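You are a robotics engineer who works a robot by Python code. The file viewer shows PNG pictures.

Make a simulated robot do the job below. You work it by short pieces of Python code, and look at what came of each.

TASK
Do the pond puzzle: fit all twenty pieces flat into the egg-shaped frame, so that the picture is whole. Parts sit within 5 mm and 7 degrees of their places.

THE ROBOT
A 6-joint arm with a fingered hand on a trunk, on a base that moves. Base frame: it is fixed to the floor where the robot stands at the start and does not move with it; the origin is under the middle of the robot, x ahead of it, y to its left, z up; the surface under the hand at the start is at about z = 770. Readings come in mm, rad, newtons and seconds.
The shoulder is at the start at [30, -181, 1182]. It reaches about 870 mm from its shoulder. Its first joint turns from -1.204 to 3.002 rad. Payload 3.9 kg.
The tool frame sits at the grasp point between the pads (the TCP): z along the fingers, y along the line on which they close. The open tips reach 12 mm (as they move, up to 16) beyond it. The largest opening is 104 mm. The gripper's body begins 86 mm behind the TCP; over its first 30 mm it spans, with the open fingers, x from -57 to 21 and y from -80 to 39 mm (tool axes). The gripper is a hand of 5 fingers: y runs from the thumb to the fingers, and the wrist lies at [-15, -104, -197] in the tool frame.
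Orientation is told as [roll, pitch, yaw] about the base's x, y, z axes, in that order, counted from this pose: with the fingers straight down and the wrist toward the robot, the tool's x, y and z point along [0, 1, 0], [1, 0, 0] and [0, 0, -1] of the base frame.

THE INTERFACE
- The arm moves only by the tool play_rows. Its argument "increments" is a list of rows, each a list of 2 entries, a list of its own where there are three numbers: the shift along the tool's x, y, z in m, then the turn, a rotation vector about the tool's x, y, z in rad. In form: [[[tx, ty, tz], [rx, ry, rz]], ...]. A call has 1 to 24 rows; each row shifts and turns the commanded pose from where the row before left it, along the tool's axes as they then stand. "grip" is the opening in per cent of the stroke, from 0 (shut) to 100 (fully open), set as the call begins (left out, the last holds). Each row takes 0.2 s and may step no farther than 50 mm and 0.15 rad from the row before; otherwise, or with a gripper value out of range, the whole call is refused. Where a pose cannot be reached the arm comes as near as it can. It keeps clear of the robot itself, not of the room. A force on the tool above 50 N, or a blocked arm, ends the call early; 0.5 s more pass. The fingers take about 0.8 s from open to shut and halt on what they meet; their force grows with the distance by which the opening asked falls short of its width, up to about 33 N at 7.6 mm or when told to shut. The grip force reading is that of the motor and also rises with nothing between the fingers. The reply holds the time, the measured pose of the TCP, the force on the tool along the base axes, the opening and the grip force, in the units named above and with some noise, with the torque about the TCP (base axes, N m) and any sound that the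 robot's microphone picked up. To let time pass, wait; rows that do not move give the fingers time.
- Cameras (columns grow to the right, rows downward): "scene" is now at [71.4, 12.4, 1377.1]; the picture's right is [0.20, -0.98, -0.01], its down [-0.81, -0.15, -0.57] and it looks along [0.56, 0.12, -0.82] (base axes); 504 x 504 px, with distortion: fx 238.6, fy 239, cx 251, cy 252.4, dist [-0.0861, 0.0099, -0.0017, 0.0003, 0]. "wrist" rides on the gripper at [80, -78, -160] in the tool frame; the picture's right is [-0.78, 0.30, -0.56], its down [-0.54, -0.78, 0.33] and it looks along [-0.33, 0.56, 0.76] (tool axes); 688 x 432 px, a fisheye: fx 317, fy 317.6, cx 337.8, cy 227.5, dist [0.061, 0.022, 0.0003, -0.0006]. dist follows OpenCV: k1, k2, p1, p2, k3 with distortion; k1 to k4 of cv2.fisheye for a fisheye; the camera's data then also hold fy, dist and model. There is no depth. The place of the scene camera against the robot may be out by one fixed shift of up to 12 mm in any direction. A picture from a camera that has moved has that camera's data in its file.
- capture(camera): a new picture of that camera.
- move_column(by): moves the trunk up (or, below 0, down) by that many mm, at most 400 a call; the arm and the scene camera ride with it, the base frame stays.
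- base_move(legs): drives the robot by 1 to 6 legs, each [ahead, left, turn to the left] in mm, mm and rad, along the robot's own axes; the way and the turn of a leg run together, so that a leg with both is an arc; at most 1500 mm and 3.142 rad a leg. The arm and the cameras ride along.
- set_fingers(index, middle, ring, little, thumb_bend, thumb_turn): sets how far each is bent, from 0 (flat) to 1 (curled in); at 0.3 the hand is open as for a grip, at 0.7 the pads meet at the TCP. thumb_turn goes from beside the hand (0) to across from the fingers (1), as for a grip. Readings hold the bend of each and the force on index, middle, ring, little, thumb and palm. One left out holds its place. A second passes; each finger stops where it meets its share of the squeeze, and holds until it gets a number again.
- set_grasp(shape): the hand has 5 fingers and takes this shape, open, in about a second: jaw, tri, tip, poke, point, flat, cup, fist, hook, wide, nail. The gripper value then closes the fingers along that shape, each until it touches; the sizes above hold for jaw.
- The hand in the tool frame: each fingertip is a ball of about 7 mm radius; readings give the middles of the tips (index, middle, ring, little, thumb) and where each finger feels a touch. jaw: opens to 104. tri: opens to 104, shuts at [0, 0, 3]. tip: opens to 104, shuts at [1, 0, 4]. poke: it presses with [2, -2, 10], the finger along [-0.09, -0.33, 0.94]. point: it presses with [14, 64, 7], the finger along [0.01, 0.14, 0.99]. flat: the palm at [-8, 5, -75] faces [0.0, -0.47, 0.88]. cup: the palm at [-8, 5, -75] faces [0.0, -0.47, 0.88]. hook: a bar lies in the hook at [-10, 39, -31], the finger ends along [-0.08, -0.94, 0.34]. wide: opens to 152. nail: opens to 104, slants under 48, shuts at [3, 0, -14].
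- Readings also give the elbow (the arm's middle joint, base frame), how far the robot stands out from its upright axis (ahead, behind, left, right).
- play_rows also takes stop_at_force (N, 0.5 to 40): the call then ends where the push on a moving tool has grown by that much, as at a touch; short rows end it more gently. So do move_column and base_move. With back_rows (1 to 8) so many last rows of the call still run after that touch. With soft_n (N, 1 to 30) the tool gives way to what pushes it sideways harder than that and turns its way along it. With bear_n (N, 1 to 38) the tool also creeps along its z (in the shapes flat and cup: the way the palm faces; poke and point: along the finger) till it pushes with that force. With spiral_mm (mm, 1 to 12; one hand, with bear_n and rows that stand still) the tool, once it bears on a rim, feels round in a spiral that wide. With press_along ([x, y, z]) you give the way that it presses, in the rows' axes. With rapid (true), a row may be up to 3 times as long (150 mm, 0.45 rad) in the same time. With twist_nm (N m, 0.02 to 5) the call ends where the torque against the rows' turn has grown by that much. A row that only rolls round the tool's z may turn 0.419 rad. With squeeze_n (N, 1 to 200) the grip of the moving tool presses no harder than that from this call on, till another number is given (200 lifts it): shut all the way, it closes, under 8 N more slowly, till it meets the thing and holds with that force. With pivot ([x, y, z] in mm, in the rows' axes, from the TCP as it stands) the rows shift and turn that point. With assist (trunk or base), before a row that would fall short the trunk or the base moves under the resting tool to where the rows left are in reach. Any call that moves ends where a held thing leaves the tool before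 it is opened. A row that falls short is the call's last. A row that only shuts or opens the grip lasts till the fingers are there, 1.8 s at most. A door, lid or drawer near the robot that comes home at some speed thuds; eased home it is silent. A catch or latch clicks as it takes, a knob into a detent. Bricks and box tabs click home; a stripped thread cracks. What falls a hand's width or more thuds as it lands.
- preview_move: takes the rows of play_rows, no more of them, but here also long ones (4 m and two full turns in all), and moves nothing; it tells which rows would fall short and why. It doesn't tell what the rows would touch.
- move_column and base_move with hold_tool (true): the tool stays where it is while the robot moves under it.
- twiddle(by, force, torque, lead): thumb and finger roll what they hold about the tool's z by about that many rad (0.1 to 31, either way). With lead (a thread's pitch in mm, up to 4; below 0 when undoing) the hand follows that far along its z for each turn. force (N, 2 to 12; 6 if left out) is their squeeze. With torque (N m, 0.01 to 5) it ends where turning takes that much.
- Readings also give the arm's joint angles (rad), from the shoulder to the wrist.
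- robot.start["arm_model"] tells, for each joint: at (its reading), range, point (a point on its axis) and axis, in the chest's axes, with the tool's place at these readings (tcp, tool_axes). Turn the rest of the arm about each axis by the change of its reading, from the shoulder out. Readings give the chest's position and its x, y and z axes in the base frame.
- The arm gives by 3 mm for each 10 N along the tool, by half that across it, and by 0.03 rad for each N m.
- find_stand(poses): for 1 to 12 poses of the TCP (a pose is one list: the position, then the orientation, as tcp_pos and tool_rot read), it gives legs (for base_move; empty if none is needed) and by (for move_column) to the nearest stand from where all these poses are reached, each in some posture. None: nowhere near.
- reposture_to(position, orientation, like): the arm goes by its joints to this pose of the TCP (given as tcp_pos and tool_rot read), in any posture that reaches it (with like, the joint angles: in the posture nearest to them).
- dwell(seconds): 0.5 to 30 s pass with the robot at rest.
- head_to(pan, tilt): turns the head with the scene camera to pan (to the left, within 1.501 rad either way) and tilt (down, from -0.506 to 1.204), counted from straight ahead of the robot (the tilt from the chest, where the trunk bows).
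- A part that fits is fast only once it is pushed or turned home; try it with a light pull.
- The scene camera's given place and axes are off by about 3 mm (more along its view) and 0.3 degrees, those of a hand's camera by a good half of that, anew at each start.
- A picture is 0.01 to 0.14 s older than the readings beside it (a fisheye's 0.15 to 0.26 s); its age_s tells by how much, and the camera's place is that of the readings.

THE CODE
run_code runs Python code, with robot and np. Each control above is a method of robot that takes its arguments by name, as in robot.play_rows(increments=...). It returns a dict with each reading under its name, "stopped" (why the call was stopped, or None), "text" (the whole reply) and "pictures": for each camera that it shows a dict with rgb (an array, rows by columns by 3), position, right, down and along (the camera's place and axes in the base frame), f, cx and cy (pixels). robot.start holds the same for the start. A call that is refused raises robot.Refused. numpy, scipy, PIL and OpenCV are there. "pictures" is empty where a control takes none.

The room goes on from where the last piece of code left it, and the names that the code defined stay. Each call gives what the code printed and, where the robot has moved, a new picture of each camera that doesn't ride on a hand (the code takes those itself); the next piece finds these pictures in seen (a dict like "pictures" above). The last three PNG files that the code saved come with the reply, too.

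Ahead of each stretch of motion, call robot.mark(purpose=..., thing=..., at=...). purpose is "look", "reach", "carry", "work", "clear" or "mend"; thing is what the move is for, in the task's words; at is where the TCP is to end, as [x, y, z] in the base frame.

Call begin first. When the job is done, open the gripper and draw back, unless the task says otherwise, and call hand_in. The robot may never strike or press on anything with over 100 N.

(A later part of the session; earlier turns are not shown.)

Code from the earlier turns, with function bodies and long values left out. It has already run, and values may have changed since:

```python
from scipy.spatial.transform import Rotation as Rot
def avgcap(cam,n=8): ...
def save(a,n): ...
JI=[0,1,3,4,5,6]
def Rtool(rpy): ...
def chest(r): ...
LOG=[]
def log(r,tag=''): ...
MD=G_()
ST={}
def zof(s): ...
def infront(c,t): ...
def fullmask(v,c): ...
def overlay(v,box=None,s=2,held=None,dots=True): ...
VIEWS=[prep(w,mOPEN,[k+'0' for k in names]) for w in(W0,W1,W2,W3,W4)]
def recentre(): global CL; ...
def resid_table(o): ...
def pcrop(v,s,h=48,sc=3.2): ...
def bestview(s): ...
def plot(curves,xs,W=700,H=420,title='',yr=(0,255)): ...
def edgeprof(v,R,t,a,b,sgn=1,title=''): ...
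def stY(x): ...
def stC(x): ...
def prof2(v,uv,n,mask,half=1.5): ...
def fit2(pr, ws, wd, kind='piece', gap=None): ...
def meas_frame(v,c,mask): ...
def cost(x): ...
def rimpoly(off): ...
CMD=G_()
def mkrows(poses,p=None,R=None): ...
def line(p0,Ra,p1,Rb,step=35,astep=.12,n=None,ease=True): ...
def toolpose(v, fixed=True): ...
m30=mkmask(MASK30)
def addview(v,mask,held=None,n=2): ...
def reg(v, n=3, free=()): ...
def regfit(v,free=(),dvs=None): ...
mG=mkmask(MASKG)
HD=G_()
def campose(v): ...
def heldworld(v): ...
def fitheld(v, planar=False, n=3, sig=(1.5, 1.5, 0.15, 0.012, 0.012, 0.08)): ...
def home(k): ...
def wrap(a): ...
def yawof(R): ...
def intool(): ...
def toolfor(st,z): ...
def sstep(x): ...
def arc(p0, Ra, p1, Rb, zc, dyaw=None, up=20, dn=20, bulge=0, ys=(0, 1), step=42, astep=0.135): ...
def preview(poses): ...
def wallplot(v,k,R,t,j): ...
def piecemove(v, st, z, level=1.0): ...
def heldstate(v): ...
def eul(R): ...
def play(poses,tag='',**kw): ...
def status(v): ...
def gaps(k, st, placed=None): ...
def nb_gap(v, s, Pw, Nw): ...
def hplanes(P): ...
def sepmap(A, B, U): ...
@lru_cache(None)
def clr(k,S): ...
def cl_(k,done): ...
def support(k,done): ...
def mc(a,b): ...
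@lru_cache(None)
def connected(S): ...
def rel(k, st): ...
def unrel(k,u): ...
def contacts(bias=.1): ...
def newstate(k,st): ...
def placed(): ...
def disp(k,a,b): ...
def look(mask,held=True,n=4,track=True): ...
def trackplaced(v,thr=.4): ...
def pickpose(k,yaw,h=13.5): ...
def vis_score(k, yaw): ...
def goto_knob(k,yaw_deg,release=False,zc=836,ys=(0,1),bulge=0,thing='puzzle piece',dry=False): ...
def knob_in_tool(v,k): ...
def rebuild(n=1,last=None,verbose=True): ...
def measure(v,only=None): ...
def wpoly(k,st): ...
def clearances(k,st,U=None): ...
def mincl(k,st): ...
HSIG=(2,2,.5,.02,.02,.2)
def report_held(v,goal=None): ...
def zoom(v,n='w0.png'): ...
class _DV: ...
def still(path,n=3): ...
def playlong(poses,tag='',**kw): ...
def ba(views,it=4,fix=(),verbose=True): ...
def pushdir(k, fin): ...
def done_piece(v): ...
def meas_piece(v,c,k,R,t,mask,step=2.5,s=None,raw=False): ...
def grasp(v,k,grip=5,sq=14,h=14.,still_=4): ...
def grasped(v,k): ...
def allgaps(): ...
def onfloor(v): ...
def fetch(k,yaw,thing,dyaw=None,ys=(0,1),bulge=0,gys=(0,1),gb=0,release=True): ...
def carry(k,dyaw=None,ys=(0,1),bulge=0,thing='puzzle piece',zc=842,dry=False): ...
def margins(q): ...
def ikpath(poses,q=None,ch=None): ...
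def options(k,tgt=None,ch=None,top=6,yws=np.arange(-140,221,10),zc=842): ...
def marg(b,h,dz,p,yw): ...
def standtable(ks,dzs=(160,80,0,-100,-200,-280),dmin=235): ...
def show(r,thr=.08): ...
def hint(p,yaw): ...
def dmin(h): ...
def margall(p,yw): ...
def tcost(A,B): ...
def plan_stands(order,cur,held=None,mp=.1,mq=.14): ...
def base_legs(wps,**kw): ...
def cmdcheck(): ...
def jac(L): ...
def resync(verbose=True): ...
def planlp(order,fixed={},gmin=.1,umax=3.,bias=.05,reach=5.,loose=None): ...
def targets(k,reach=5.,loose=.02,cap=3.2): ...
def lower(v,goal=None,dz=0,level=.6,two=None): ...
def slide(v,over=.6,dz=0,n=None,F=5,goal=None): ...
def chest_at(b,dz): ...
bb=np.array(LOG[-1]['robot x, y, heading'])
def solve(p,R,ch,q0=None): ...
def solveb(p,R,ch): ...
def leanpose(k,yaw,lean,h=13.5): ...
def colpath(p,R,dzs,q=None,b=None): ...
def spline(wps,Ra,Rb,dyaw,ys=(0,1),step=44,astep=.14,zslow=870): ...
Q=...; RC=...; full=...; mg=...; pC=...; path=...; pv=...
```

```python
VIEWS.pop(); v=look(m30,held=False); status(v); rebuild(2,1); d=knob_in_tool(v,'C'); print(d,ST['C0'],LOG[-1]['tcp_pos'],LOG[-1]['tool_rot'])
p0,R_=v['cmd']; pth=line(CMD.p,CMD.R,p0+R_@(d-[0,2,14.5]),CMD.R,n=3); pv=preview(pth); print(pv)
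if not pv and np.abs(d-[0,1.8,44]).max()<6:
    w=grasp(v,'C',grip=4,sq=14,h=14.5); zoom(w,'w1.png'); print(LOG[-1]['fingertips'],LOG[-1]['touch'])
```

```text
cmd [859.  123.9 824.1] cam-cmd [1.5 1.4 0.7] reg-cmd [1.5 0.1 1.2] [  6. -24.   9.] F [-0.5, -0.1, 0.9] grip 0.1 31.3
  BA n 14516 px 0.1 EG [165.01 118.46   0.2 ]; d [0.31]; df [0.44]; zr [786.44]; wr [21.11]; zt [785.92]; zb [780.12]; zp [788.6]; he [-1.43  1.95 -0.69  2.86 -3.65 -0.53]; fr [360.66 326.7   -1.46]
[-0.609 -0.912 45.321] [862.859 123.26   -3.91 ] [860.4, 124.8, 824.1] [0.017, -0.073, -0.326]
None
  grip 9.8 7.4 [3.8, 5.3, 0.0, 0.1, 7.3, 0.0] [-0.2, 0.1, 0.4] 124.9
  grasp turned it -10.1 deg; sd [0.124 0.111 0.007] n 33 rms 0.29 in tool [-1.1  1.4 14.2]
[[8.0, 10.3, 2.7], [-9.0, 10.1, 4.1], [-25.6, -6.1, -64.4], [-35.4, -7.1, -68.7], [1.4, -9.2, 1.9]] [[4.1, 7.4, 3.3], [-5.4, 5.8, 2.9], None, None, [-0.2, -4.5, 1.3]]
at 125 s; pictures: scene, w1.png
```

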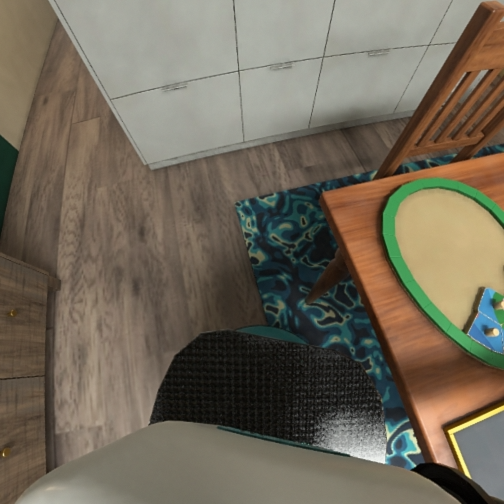

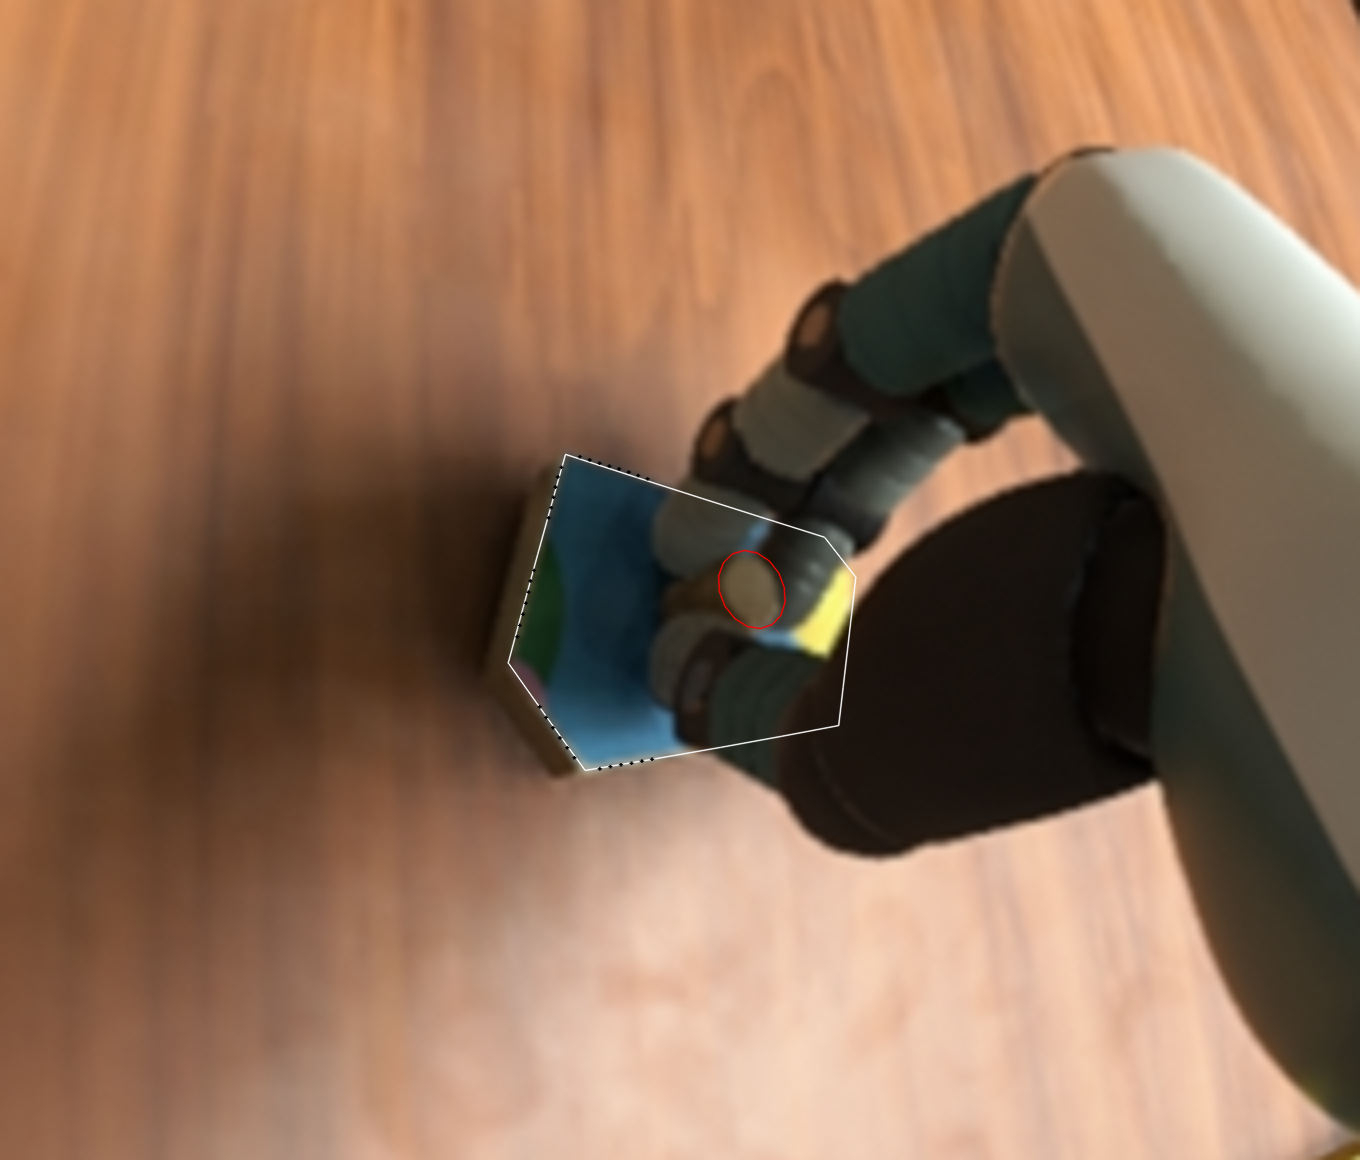

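```python
def chest_rel(dz):
    x=np.interp(dz,[-160,0,80,160],[32.5,-21.2,-36,-47.]); pt=np.interp(dz,[-160,0,80,160],[.269,.064,.015,-.012]); z=np.interp(dz,[-160,0,160],[1017.5,1186,1346.5])
    return np.array([x,22.,z]),Rot.from_euler('xyz',[-0.02,pt,0]).as_matrix()
print(chest_at(bb,-160),chest(LOG[-1])); targets('C'); p1,Rb=toolfor(HD.drop,MD.zp+14); print(p1,np.degrees(yawof(Rb)))
q0=np.array(LOG[-1]['joint angles'])[JI]; res=[]
for x in range(640,830,20):
  for y in range(170,400,25):
    for yw in(-20,0,20):
      for z in(850,900):
        R=Rtool([0,0,np.radians(yw)]); q=q0.copy(); ok=[]
        for dz in(-160,-80,0,80,160):
            q,m,el=solve(np.array([x,y,z],float),R,chest_at(bb,dz),q); ok.append((m,q[1],el[2]))
        ok=np.array(ok)
        if ok[:,0].min()>.15 and ok[:,1].max()<1.15 and ok[:,2].min()>865: res.append((np.linalg.norm([x-860,y-123,z-800])+np.linalg.norm(np.array([x,y,z])-p1),x,y,z,yw,ok[:,0].min().round(2),ok[:,1].max().round(2),ok[:,2].min().round()))
for r_ in sorted(res)[:14]: print(np.round(r_,2))
```

```text
(array([ -64.686,   99.954, 1017.5  ]), array([[ 0.319, -0.945,  0.069],
       [ 0.91 ,  0.326,  0.257],
       [-0.266, -0.019,  0.964]])) (array([ -60.8,   99.1, 1016.8]), array([[ 0.323, -0.944,  0.072],
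       [ 0.908,  0.331,  0.257],
       [-0.267, -0.018,  0.964]]))
  plan C final [ 1.281  0.078 -0.   ] (as they lie [ 0.324  0.549 -0.   ] ) drop off [-1.038  5.754  0.   ] clear 2.6 viol 0.0 last [1.0, 1.4, 1.5] [1.1, 1.5, 1.6]
   final gaps {'B': [-1.0, -0.5], 'K': [-0.7, -0.9], 'Q': [0.2, 0.2]}
[403.52  289.1   816.639] 131.86215958769185
[540.33 640.   320.   850.     0.     0.15   1.12 892.  ]
[545.63 660.   320.   850.     0.     0.16   1.07 884.  ]
[586.68 640.   370.   850.    20.     0.17   0.99 869.  ]
[590.51 660.   345.   900.    20.     0.24   1.08 904.  ]
at 125 s; pictures: none, as the robot has not moved
```

```python
res=[]
for x in range(740,860,15):
  for y in range(140,330,20):
    for yw in(-19,-5):
        R=Rtool([0,0,np.radians(yw)])@Rot.from_rotvec([-np.radians(3),0,0]).as_matrix(); q=q0.copy(); ok=[]
        for dz in(-160,-80,0,80,160):
            q,m,el=solve(np.array([x,y,840+160+dz],float),R,chest_at(bb,dz),q); ok.append((m,q[1],el[2]))
        ok=np.array(ok)
        if ok[:,0].min()>.25 and ok[:,1].max()<1.1 and ok[:,2].min()>870: res.append((np.linalg.norm([x-860,y-123]),x,y,yw,ok[:,0].min().round(2),ok[:,1].max().round(2),ok[:,2].min().round()))
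for r_ in sorted(res)[:14]: print(np.round(r_,2))
```

```text
[147.61 770.   240.   -19.     0.26   1.05 896.  ]
[172.61 755.   260.   -19.     0.29   0.99 887.  ]
[188.88 755.   280.    -5.     0.37   1.05 891.  ]
[197.61 740.   280.    -5.     0.37   1.1  895.  ]
[205.8  755.   300.    -5.     0.28   0.95 885.  ]
[213.84 740.   300.    -5.     0.35   0.98 881.  ]
[230.67 740.   320.    -5.     0.3    0.89 877.  ]
at 125 s; pictures: none, as the robot has not moved
```

```python
Rm=Rtool([0,0,np.radians(-5)])@Rot.from_rotvec([-np.radians(3),0,0]).as_matrix()
path=spline([CMD.p,CMD.p+[0,0,20],CMD.p+[-6,12,38],[815,205,845],[755,280,848]],CMD.R,Rm,np.radians(-5)-yawof(CMD.R),ys=(.4,1))
Q,mg=ikpath(path); pv=preview(path); print(len(path),mg.round(2),Q[:,1].round(2),pv)
if not pv:
    robot.mark(purpose='carry',thing='puzzle piece',at=[float(x) for x in toolfor(HD.fin,MD.zp)[0]])
    r=play(path,'carry')
    if not r['stopped']:
        r=log(robot.move_column(by=320),'col'); print(r['text']); resync()
```

```text
9 [0.3  0.3  0.31 0.36 0.43 0.49 0.44 0.4  0.37] [1.13 1.13 1.13 1.12 1.08 1.07 1.06 1.05 1.04] None
time: 131.9
tcp_pos: [754.8, 281.2, 1168.0]
tool_rot: [0.009, -0.062, -0.078]
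contact_force: [-0.1, -0.4, 0.0]
moment: [-0.02, 0.04, 0.0]
opening: 8.5
grip_force: 14.7
shape: tri
bend: [0.69, 0.69, 1.0, 1.0, 0.67, 1.0]
finger forces: [7.5, 7.8, 0.1, 0.1, 10.5, 0.1]
fingertips: [[9.1, 10.4, 2.5], [-9.9, 8.8, 3.4], [-25.1, -5.1, -65.3], [-37.0, -6.6, -70.3], [0.1, -8.0, 1.8]]
touch: [[5.6, 7.6, 2.9], [-5.2, 7.6, 3.7], -, -, [0.0, -2.6, 1.3]]
joint angles: [1.011, 0.747, 0.0, 0.791, -0.077, -1.396, 0.744]
elbow: [404.9, 146.6, 1242.3]
trunk travel left (down, up): [-448.0, 9.0]
robot x, y, heading: [-54.7, 62.0, 1.233]
stands out: [508.0, 321.0, 289.0, 743.0]
chest position: [-94.0, 27.9, 1344.5]
chest axes: [[0.3305, 0.9437, 0.0112], [-0.9436, 0.3306, -0.0184], [-0.0211, -0.0045, 0.9998]]
head pan, tilt: [0.197, 0.913]
stops so far: 1
  resync [  0.1   0.  320.1] [-1.   0.4 -0. ]
at 132 s; pictures: scene
```

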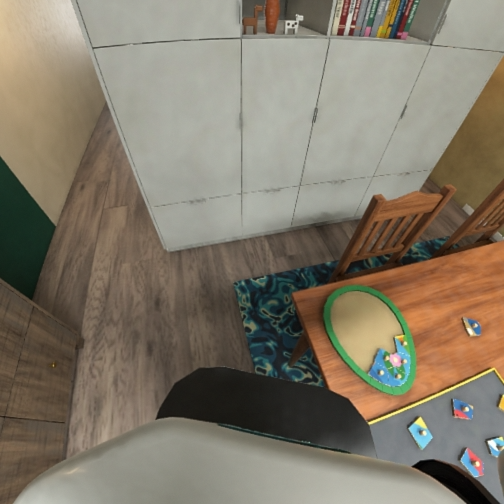

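```python
w=avgcap('wrist',4); addview(w,mG); w['cmd']=(CMD.p.copy(),CMD.R.copy()); fitheld(w,sig=(1.5,1.5,.3,.03,.03,.2),n=5); VIEWS.pop(); print(HD.x.round(3),HD.rms,HD.n); zoom(w,'w1.png')
p1,Rb=toolfor(HD.drop,MD.zp+14); d=wrap(yawof(Rb)-yawof(CMD.R)); print(p1,np.degrees(d))
path=spline([CMD.p,[690,300,1040],[560,310,905],p1+[28,3,32],p1+[2,0,16],p1],CMD.R,Rb,d,ys=(0,.9))
Q,mg=ikpath(path); pv=preview(path); print(len(path),mg.round(2),Q[:,1].round(2),pv)
if not pv and HD.rms<.5:
    playlong(path,'carry'); v=look(mG); fitheld(v,sig=HSIG); rebuild(1,1); targets('C'); report_held(v,HD.drop); zoom(v); allgaps()
```

```text
[-0.751 -0.443 -0.031 -0.024 -0.019  0.097] 0.12198437105896043 35
[403.646 288.188 816.631] 131.41738632211636
21 [0.43 0.51 0.58 0.64 0.69 0.72 0.75 0.76 0.77 0.76 0.75 0.77 0.77 0.78 0.8  0.81 0.82 0.85 0.87 0.86 0.85] [0.77 0.8  0.83 0.86 0.89 0.92 0.94 0.94 0.94 0.93 0.92 0.9  0.88 0.87 0.85 0.84 0.8  0.77 0.74 0.72 0.7 ] None
  shifted:  B(-0.5,-0.3,0.3)
  BA n 15082 px 0.101 EG [164.98 118.46   0.2 ]; d [0.29]; df [0.46]; zr [786.58]; wr [21.11]; zt [786.07]; zb [780.24]; zp [788.72]; he [-1.37  1.9  -0.83  2.98 -3.63 -0.37]; fr [360.68 326.64  -1.46]
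  plan C final [ 1.271  0.093 -0.   ] (as they lie [ 0.352  0.604 -0.   ] ) drop off [-1.294  5.57   0.   ] clear 2.67 viol 0.0 last [1.0, 1.4, 1.5] [1.1, 1.5, 1.6]
   final gaps {'B': [-0.7, -0.3], 'K': [-0.8, -0.9], 'Q': [0.1, 0.1]}
  cmd [403.6 288.2 816.6] cam-cmd [-1.  -0.1 -0.4] reg-cmd [-0.7 -0.3 -0.1] [ 5. -1.  2.] F [-1.3, 0.2, -0.4] grip 14.6 7.6
  inhand [ 0.75 -0.59  0.92] [-3.5  0.3  6. ] n 39 rms 0.11 | z-seat 14.9 tilt [ 2.1 -1.5] err [-0.96 -1.38] 0.5 deg clear 0.88
   B2 [ 0.183  0.572 -0.009] {'R': [0.4, 0.1], 'N': [0.6, 0.1], 'K': [0.7, 0.1]}
   K3 [-0.241  0.586  0.006] {'Q': [-0.1, 0.1], 'B': [0.1, 0.6], 'N': [0.4, 0.2], 'e1': [0.2, 0.2], 'e2': [0.0, 0.2], 'e3': [0.1, 0.2]}
   N5 [-0.089  1.053  0.01 ] {'K': [0.2, 0.4], 'B': [0.1, 0.6], 'R': [0.1, 0.6], 'e22': [0.9, 1.0], 'e23': [0.5, 0.8], 'e0': [0.2, 0.5], 'e1': [0.0, 0.2]}
   Q1 [0.084 0.04  0.   ] {'K': [0.1, -0.1], 'e3': [0.4, 0.4], 'e4': [0.4, 0.4], 'e5': [0.4, 0.4]}
   R3 [ 0.396  1.147 -0.002] {'N': [0.6, 0.1], 'B': [0.1, 0.4], 'e20': [1.3, 1.3], 'e21': [1.1, 1.0], 'e22': [0.8, 0.7]}
at 137 s; pictures: scene, w1.png, w0.png
```

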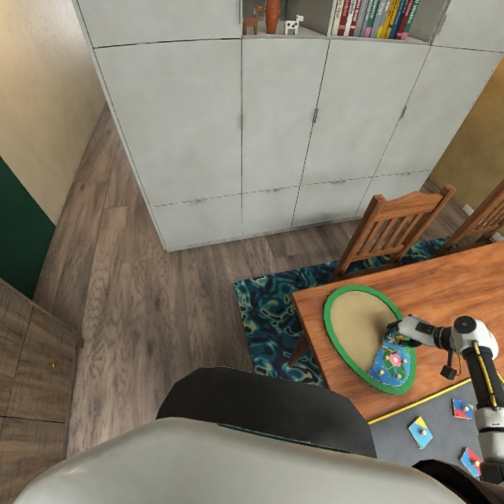

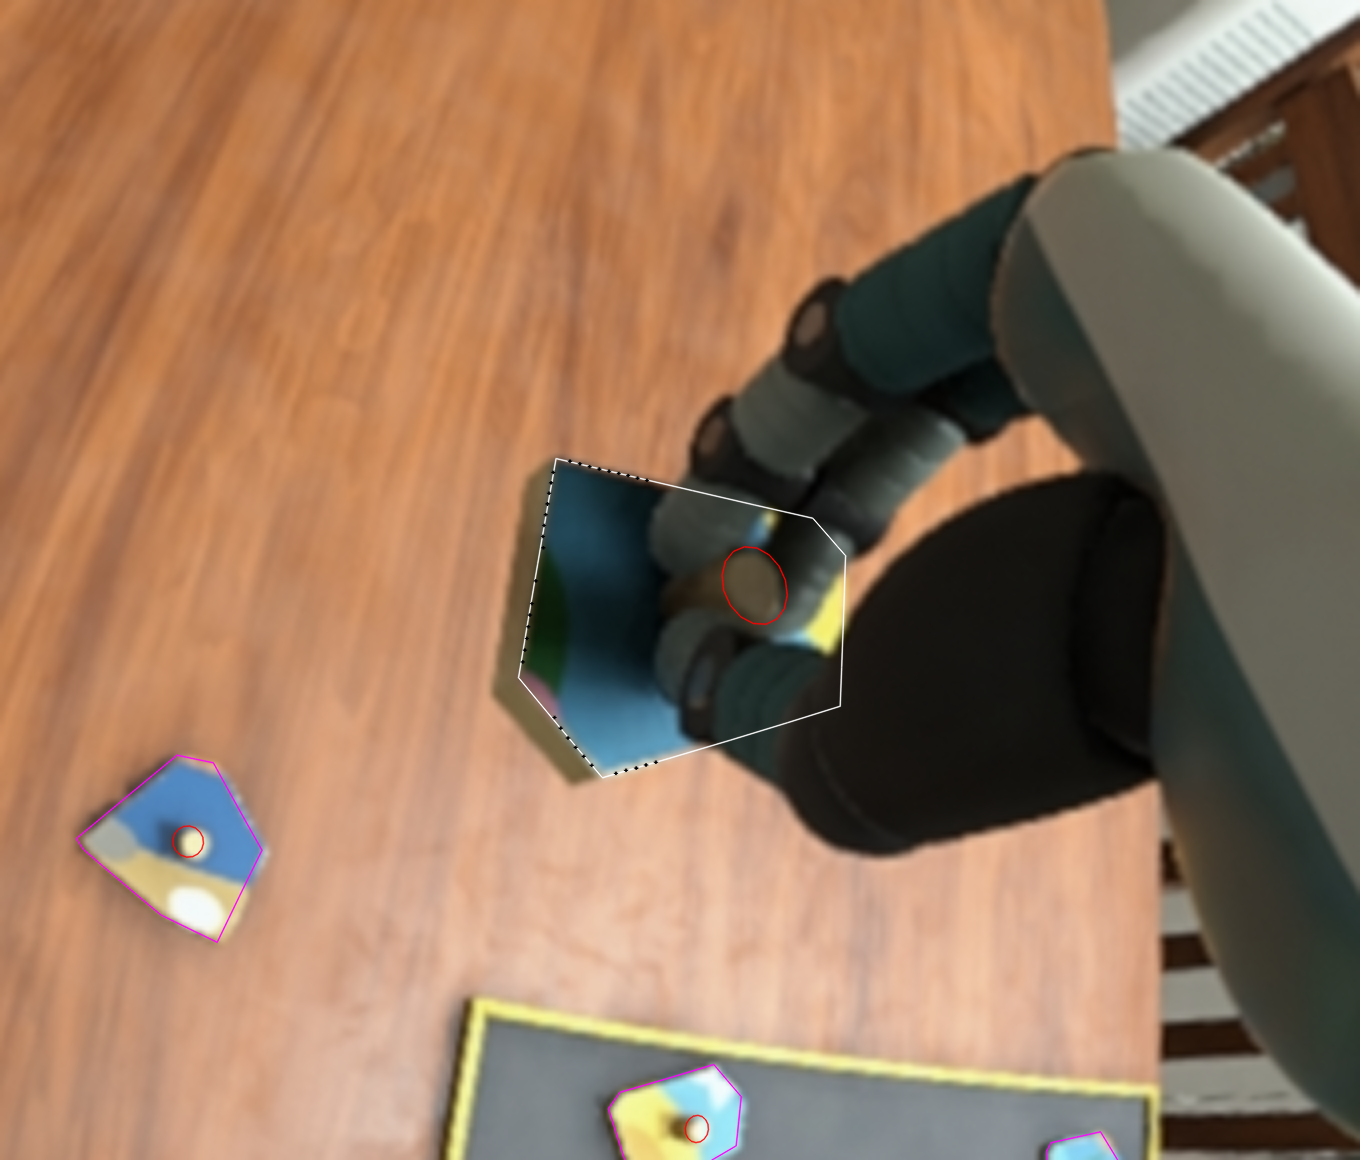

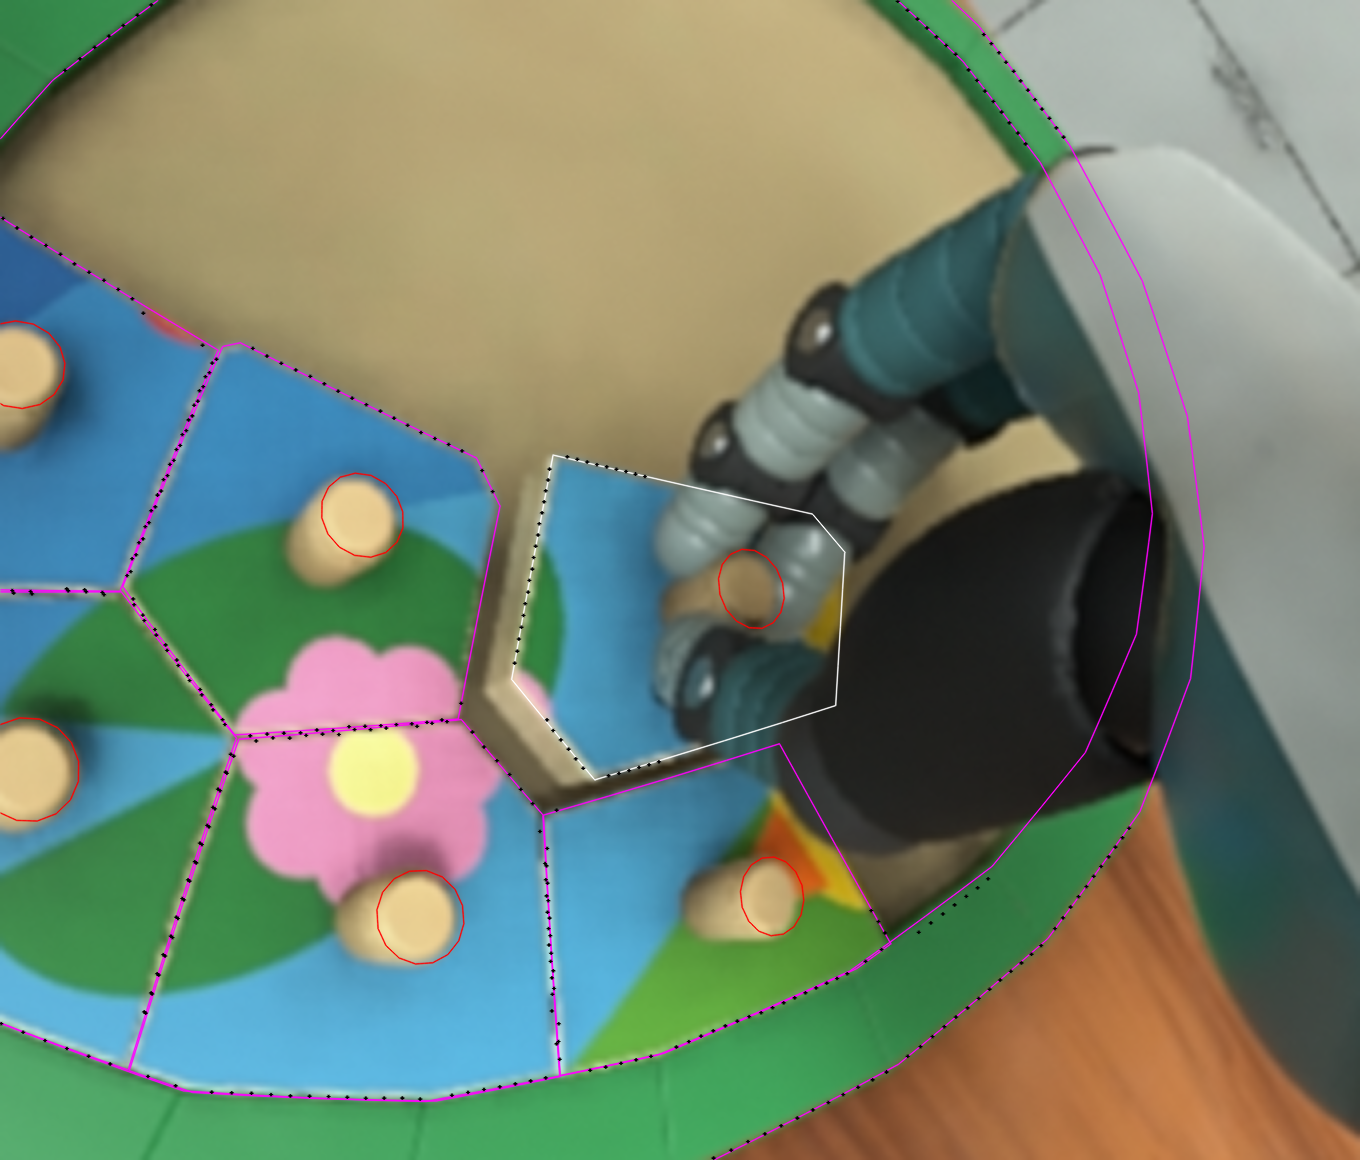

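```python
v=lower(v)
if heldstate(v)[1]<MD.zp+2.5: v=slide(v,over=.6)
zoom(v); allgaps()
```

```text
cmd [404.3 289.7 801.8] cam-cmd [0.9 2.  1.7] reg-cmd [0.1 0.5 1. ] [ 3. -4.  3.] F [0.0, 1.3, 0.6] grip 13.8 7.6
  inhand [ 0.41 -0.71  0.8 ] [-3.3  0.1  6.5] n 39 rms 0.13 | z-seat 0.9 tilt [ 0.5 -0.3] err [0.72 0.98] 0.6 deg clear 2.05
  cmd [405.  282.4 800.9] cam-cmd [1.2 2.1 2.7] reg-cmd [0.2 1.6 1.7] [ 4. -3.  7.] F [-1.7, 1.6, 0.2] grip 14.6 7.4
  inhand [-1.08 -1.38  0.14] [-0.8 -0.   5.5] n 28 rms 0.34 | z-seat -0.0 tilt [-2.2 -0.2] err [0.13 1.87] -0.8 deg clear 0.09
   flat: err [0.17 1.31] -0.3 gaps {'B': [0.5, 0.7], 'K': [0.5, 0.3], 'Q': [0.4, 0.1]}
   B2 [ 0.183  0.572 -0.009] {'R': [0.4, 0.1], 'N': [0.6, 0.1], 'K': [0.7, 0.1]}
   K3 [-0.241  0.586  0.006] {'Q': [-0.1, 0.1], 'B': [0.1, 0.6], 'N': [0.4, 0.2], 'e1': [0.2, 0.2], 'e2': [0.0, 0.2], 'e3': [0.1, 0.2]}
   N5 [-0.089  1.053  0.01 ] {'K': [0.2, 0.4], 'B': [0.1, 0.6], 'R': [0.1, 0.6], 'e22': [0.9, 1.0], 'e23': [0.5, 0.8], 'e0': [0.2, 0.5], 'e1': [0.0, 0.2]}
   Q1 [0.084 0.04  0.   ] {'K': [0.1, -0.1], 'e3': [0.4, 0.4], 'e4': [0.4, 0.4], 'e5': [0.4, 0.4]}
   R3 [ 0.396  1.147 -0.002] {'N': [0.6, 0.1], 'B': [0.1, 0.4], 'e20': [1.3, 1.3], 'e21': [1.1, 1.0], 'e22': [0.8, 0.7]}
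at 141 s; pictures: scene, w0.png
```

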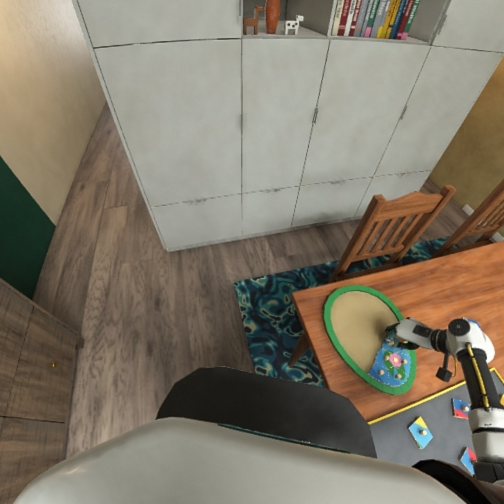

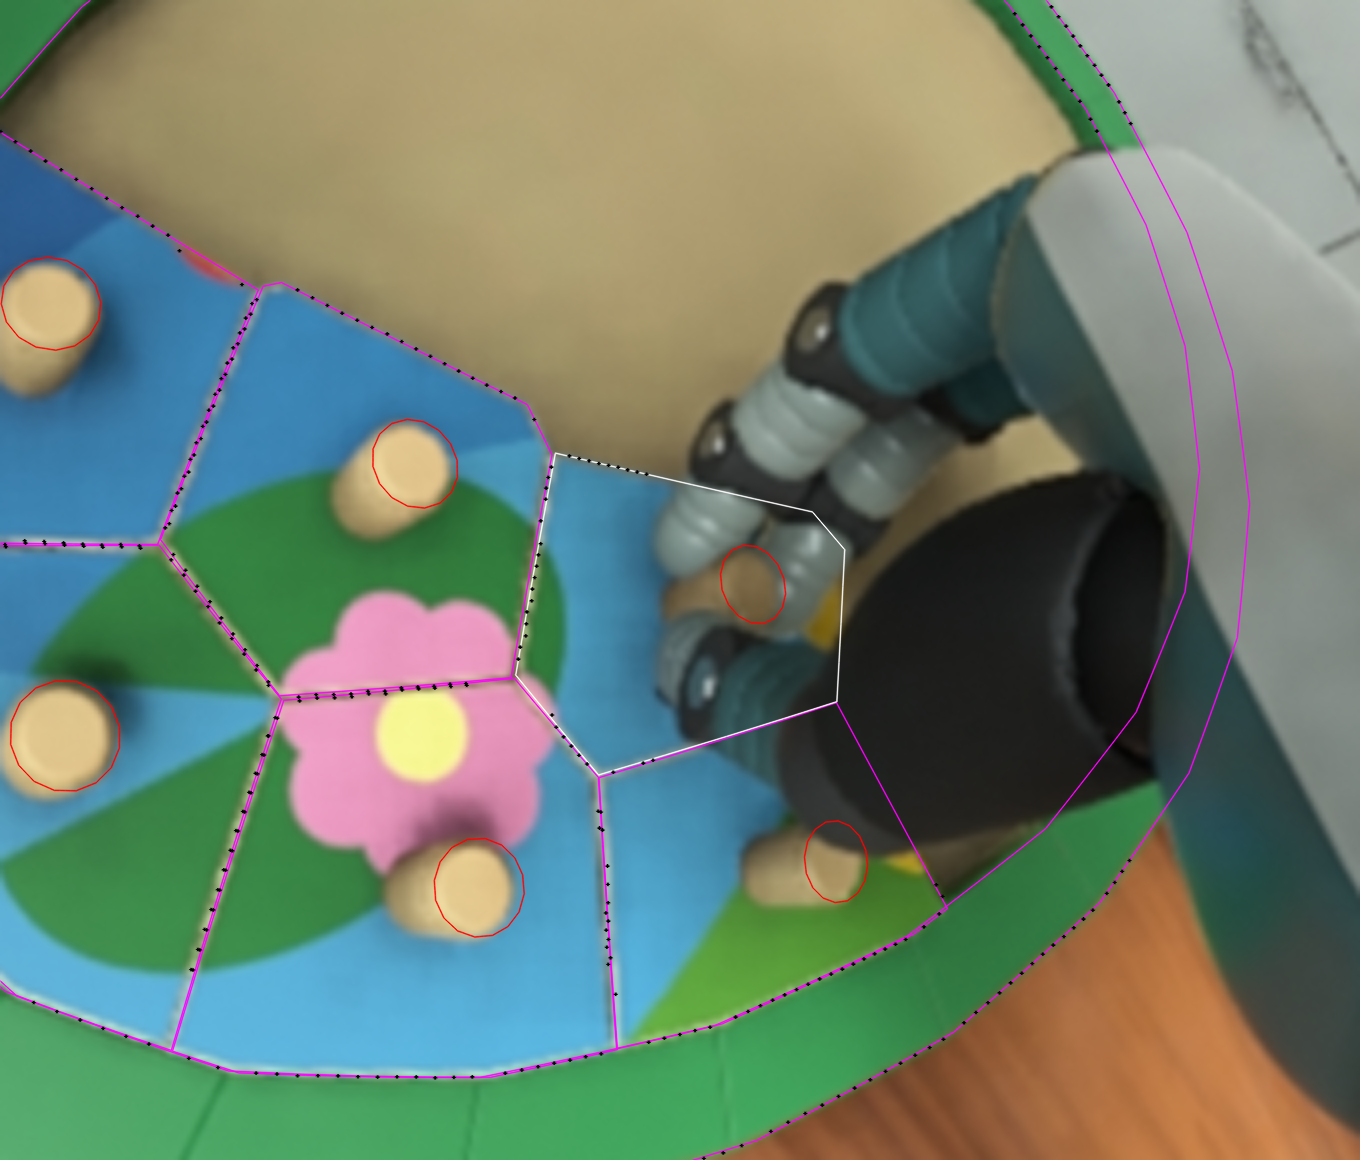

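```python
done_piece(v)
for k in 'FJG': print(k,options(k))
```

```text
F [(-0.016, 0.32, -20, 155, (0, 1), 0, 0.09), (-0.022, 0.38, -30, 155, (0, 1), 0, 0.08), (-0.029, 0.34, 0, 155, (0, 1), -70, 0.11), (-0.034, 0.43, -40, 155, (0, 1), 0, 0.08), (-0.035, 0.44, -10, 155, (0, 1), -70, 0.1), (-0.049, 0.38, -50, 155, (0, 1), 0, 0.08)]
J [(-0.167, 0.11, 210, -166, (0, 1), 0, 0.13), (-0.253, -0.04, 130, -166, (0.4, 1), -70, 0.1), (-0.318, 0.08, -70, 194, (0, 1), 0, 0.09), (-0.341, 0.05, -60, 194, (0, 1), 0, 0.09), (-0.352, -0.06, 180, -166, (0, 1), -70, 0.16), (-0.376, 0.04, -80, 194, (0, 1), 0, 0.1)]
G [(-0.171, -0.03, 80, -19, (0, 1), -70, 0.1), (-0.199, 0.06, -40, -19, (0, 1), 0, 0.1), (-0.282, -0.01, -50, -19, (0, 1), 0, 0.1), (-0.354, -0.07, -60, -19, (0, 1), 0, 0.1)]
at 141 s; pictures: none, as the robot has not moved
```

```python
def fetch(k,yaw,thing,dyaw=None,ys=(0,1),bulge=0,gys=(0,1),gb=0,release=True,docarry=True):
    v=goto_knob(k,yaw,release=release,thing=thing,ys=gys,bulge=gb)
    if v is None: return None
    rebuild(1,1,verbose=False); d=knob_in_tool(v,k); print('  knob',d.round(1))
    if np.abs(d-[0,1.8,42]).max()>6: save(overlay(v),'w0.png'); return v
    w=grasp(v,k,grip=4,sq=14); zoom(w,'w1.png')
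    if not docarry: return w
    targets(k); v=carry(k,thing=thing,dyaw=dyaw,ys=ys,bulge=bulge)
    if v is None: return w
    rebuild(1,2); targets(k); report_held(v,HD.drop); zoom(v); allgaps()
    return v
v=fetch('F',-25,"puzzle piece with the red fish's head",dyaw=155)
```

```text
cmd [540.5  66.1 828.1] cam-cmd [ 1.7 -0.6  1.9] reg-cmd [ 1.6 -0.4  2.3] [ 5. -8. -3.] F [0.0, 0.2, -0.1] grip 0.0 32.6
  knob [-0.6  0.  43.9]
  grip 7.4 6.6 [4.1, 3.2, 0.0, 0.1, 5.5, 0.0] [0.1, 0.0, 0.2] 151.9
  grasp turned it 0.1 deg; sd [0.076 0.093 0.004] n 41 rms 0.18 in tool [ 0.1  1.3 14. ]
  plan F final [ 1.58   0.377 -0.   ] (as they lie [ 1.061  0.962 -0.   ] ) drop off [-1.026  5.33   0.   ] clear 1.88 viol 0.0 last [1.0, 1.1, 1.4] [1.0, 1.5, 1.5]
   final gaps {'R': [-0.2, -0.1], 'e19': [0.2, 0.2], 'e20': [0.0, 0.0]}
  carry (0, 1) 0 842 margin 0.37 end 0.65
  shifted:  C(-0.0,-0.8,-0.5)
  BA n 16777 px 0.105 EG [164.97 118.48   0.2 ]; d [0.26]; df [0.48]; zr [786.94]; wr [21.12]; zt [786.4]; zb [780.6]; zp [789.09]; he [-1.29  1.69 -1.04  3.01 -3.59 -0.27]; fr [360.71 326.77  -1.46]
  plan F final [1.558 0.368 0.   ] (as they lie [ 1.135  0.757 -0.   ] ) drop off [-1.06   5.214  0.   ] clear 1.79 viol 0.0 last [1.0, 1.2, 1.5] [1.0, 1.4, 1.5]
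   final gaps {'R': [-0.2, -0.1], 'e19': [0.2, 0.2], 'e20': [0.0, 0.0]}
  cmd [296.3 252.7 817.1] cam-cmd [-0.1 -0.4  0.8] reg-cmd [-0.4 -0.8  0. ] [ 5.  1. -1.] F [0.1, 0.1, -0.5] grip 5.9 6.0
  inhand [ 1.69  0.32 -0.02] [0.1 0.5 0.8] n 49 rms 0.13 | z-seat 13.9 tilt [-0.  -0.9] err [ 0.15 -2.19] 0.7 deg clear 0.50
   B2 [ 0.121  0.612 -0.01 ] {'C': [-0.2, 0.0], 'R': [0.5, 0.2], 'N': [0.7, 0.2], 'K': [0.6, 0.0]}
   C2 [ 0.686  0.329 -0.015] {'B': [0.0, -0.2], 'K': [-0.0, -0.4], 'Q': [0.5, -0.3]}
   K3 [-0.176  0.543  0.005] {'Q': [-0.1, 0.1], 'C': [-0.5, -0.1], 'B': [0.0, 0.6], 'N': [0.3, 0.2], 'e1': [0.2, 0.2], 'e2': [0.1, 0.2], 'e3': [0.1, 0.2]}
   N5 [-0.007  0.963  0.008] {'K': [0.2, 0.3], 'B': [0.2, 0.6], 'R': [0.1, 0.6], 'e22': [0.8, 0.9], 'e23': [0.5, 0.7], 'e0': [0.2, 0.4], 'e1': [0.0, 0.2]}
   Q1 [0.099 0.084 0.001] {'C': [-0.3, 0.5], 'K': [0.1, -0.1], 'e3': [0.3, 0.3], 'e4': [0.4, 0.4], 'e5': [0.4, 0.4]}
   R3 [ 0.336  1.039 -0.002] {'N': [0.6, 0.1], 'B': [0.2, 0.5], 'e20': [1.3, 1.2], 'e21': [1.1, 1.0], 'e22': [0.8, 0.7]}
at 160 s; pictures: scene, w1.png, w0.png
```

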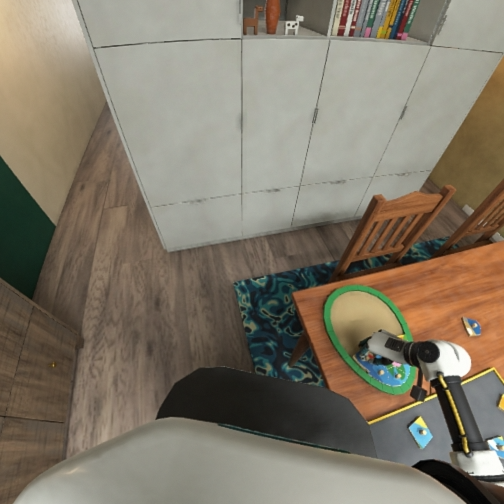

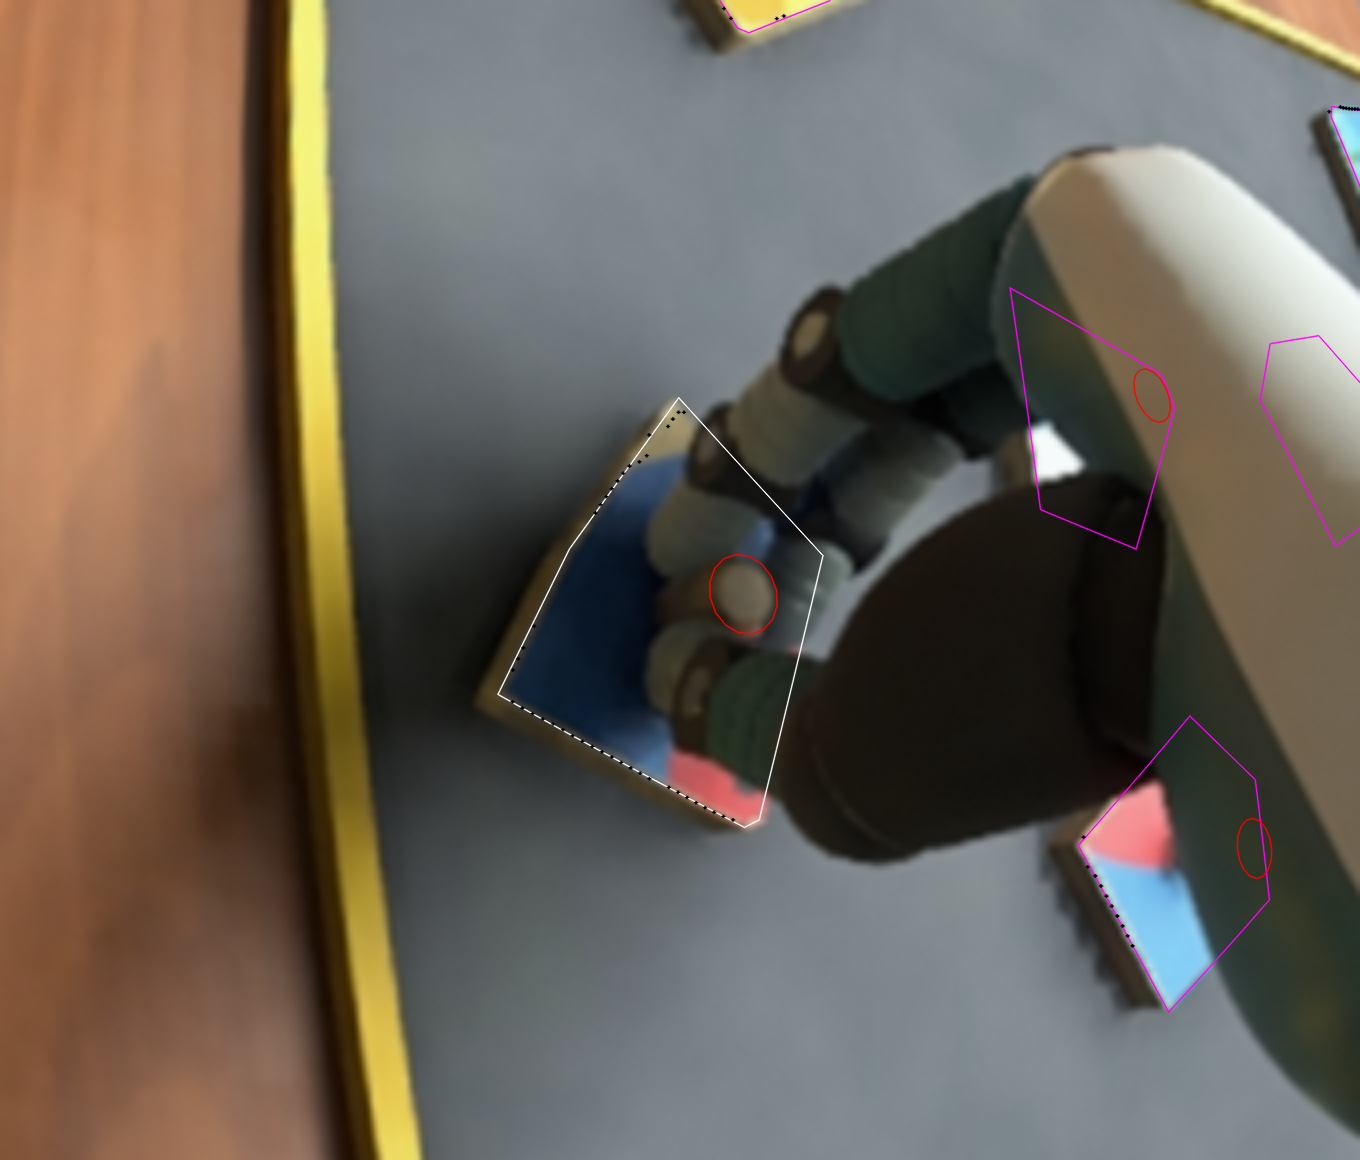

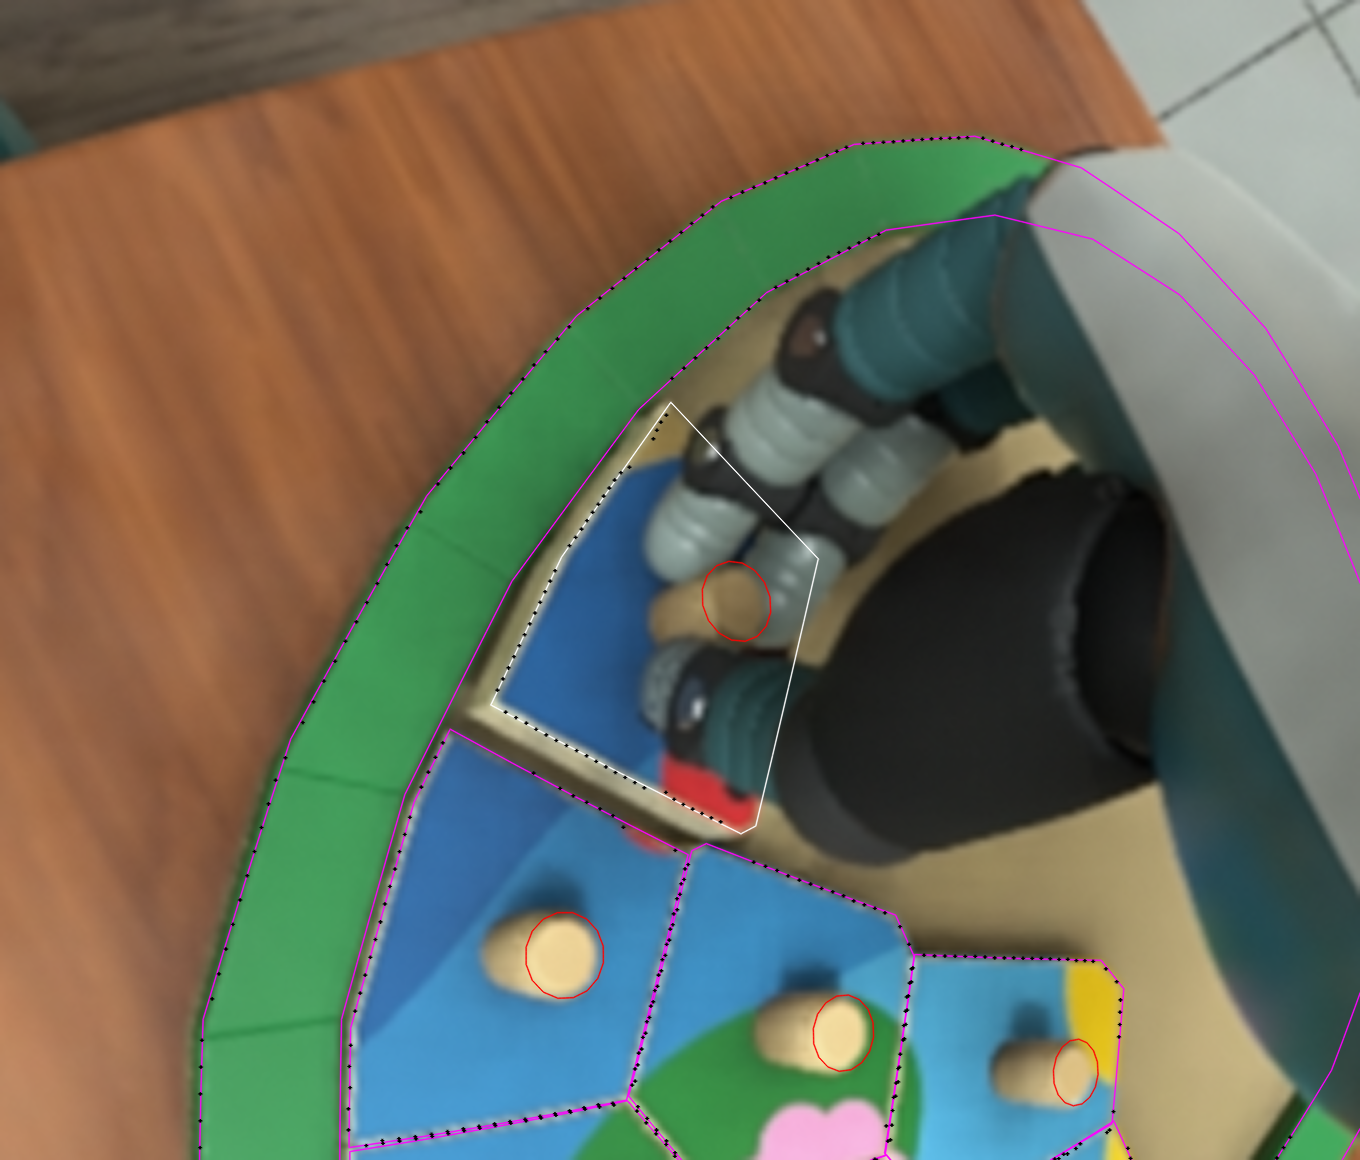

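```python
v=lower(v)
if heldstate(v)[1]<MD.zp+2.5: v=slide(v,over=1.0)
zoom(v); allgaps()
```

```text
cmd [296.1 255.  803.1] cam-cmd [ 0.3 -0.8  0.6] reg-cmd [-0.   0.   0.5] [ 6.  3. -2.] F [0.1, 0.2, -0.7] grip 2.9 3.8
  inhand [ 1.14 -0.15  0.  ] [-0.6 -0.9  0.8] n 50 rms 0.07 | z-seat 0.5 tilt [0.7 1.2] err [-0.31  0.97] 0.0 deg clear 1.96
  shifted:  R(-0.4,-0.4,0.0)
  cmd [297.2 247.3 802.7] cam-cmd [ 0.  -0.5  1. ] reg-cmd [0.6 0.7 0.2] [ 5. -4. -8.] F [-0.2, 3.2, 0.6] grip 1.0 3.4
  inhand [ 0.46 -0.41 -0.01] [-0.   0.2  0.9] n 50 rms 0.11 | z-seat -0.2 tilt [-0.6 -0.5] err [0.29 0.24] -0.3 deg clear -0.15
   flat: err [0.23 0.09] -0.4 gaps {'R': [-0.0, -0.2], 'e19': [0.7, 0.5], 'e20': [0.2, 0.1]}
   B2 [ 0.121  0.612 -0.01 ] {'C': [-0.2, 0.0], 'R': [1.1, 0.7], 'N': [0.7, 0.2], 'K': [0.6, 0.0]}
   C2 [ 0.686  0.329 -0.015] {'B': [0.0, -0.2], 'K': [-0.0, -0.4], 'Q': [0.5, -0.3]}
   K3 [-0.176  0.543  0.005] {'Q': [-0.1, 0.1], 'C': [-0.5, -0.1], 'B': [0.0, 0.6], 'N': [0.3, 0.2], 'e1': [0.2, 0.2], 'e2': [0.1, 0.2], 'e3': [0.1, 0.2]}
   N5 [-0.007  0.963  0.008] {'K': [0.2, 0.3], 'B': [0.2, 0.6], 'R': [0.3, 0.8], 'e22': [0.8, 0.9], 'e23': [0.5, 0.7], 'e0': [0.2, 0.4], 'e1': [0.0, 0.2]}
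   Q1 [0.099 0.084 0.001] {'C': [-0.3, 0.5], 'K': [0.1, -0.1], 'e3': [0.3, 0.3], 'e4': [0.4, 0.4], 'e5': [0.4, 0.4]}
   R4 [ 0.715  0.613 -0.001] {'N': [0.8, 0.3], 'B': [0.7, 1.1], 'e20': [0.7, 0.7], 'e21': [0.5, 0.4], 'e22': [0.2, 0.2]}
at 164 s; pictures: scene, w0.png
```

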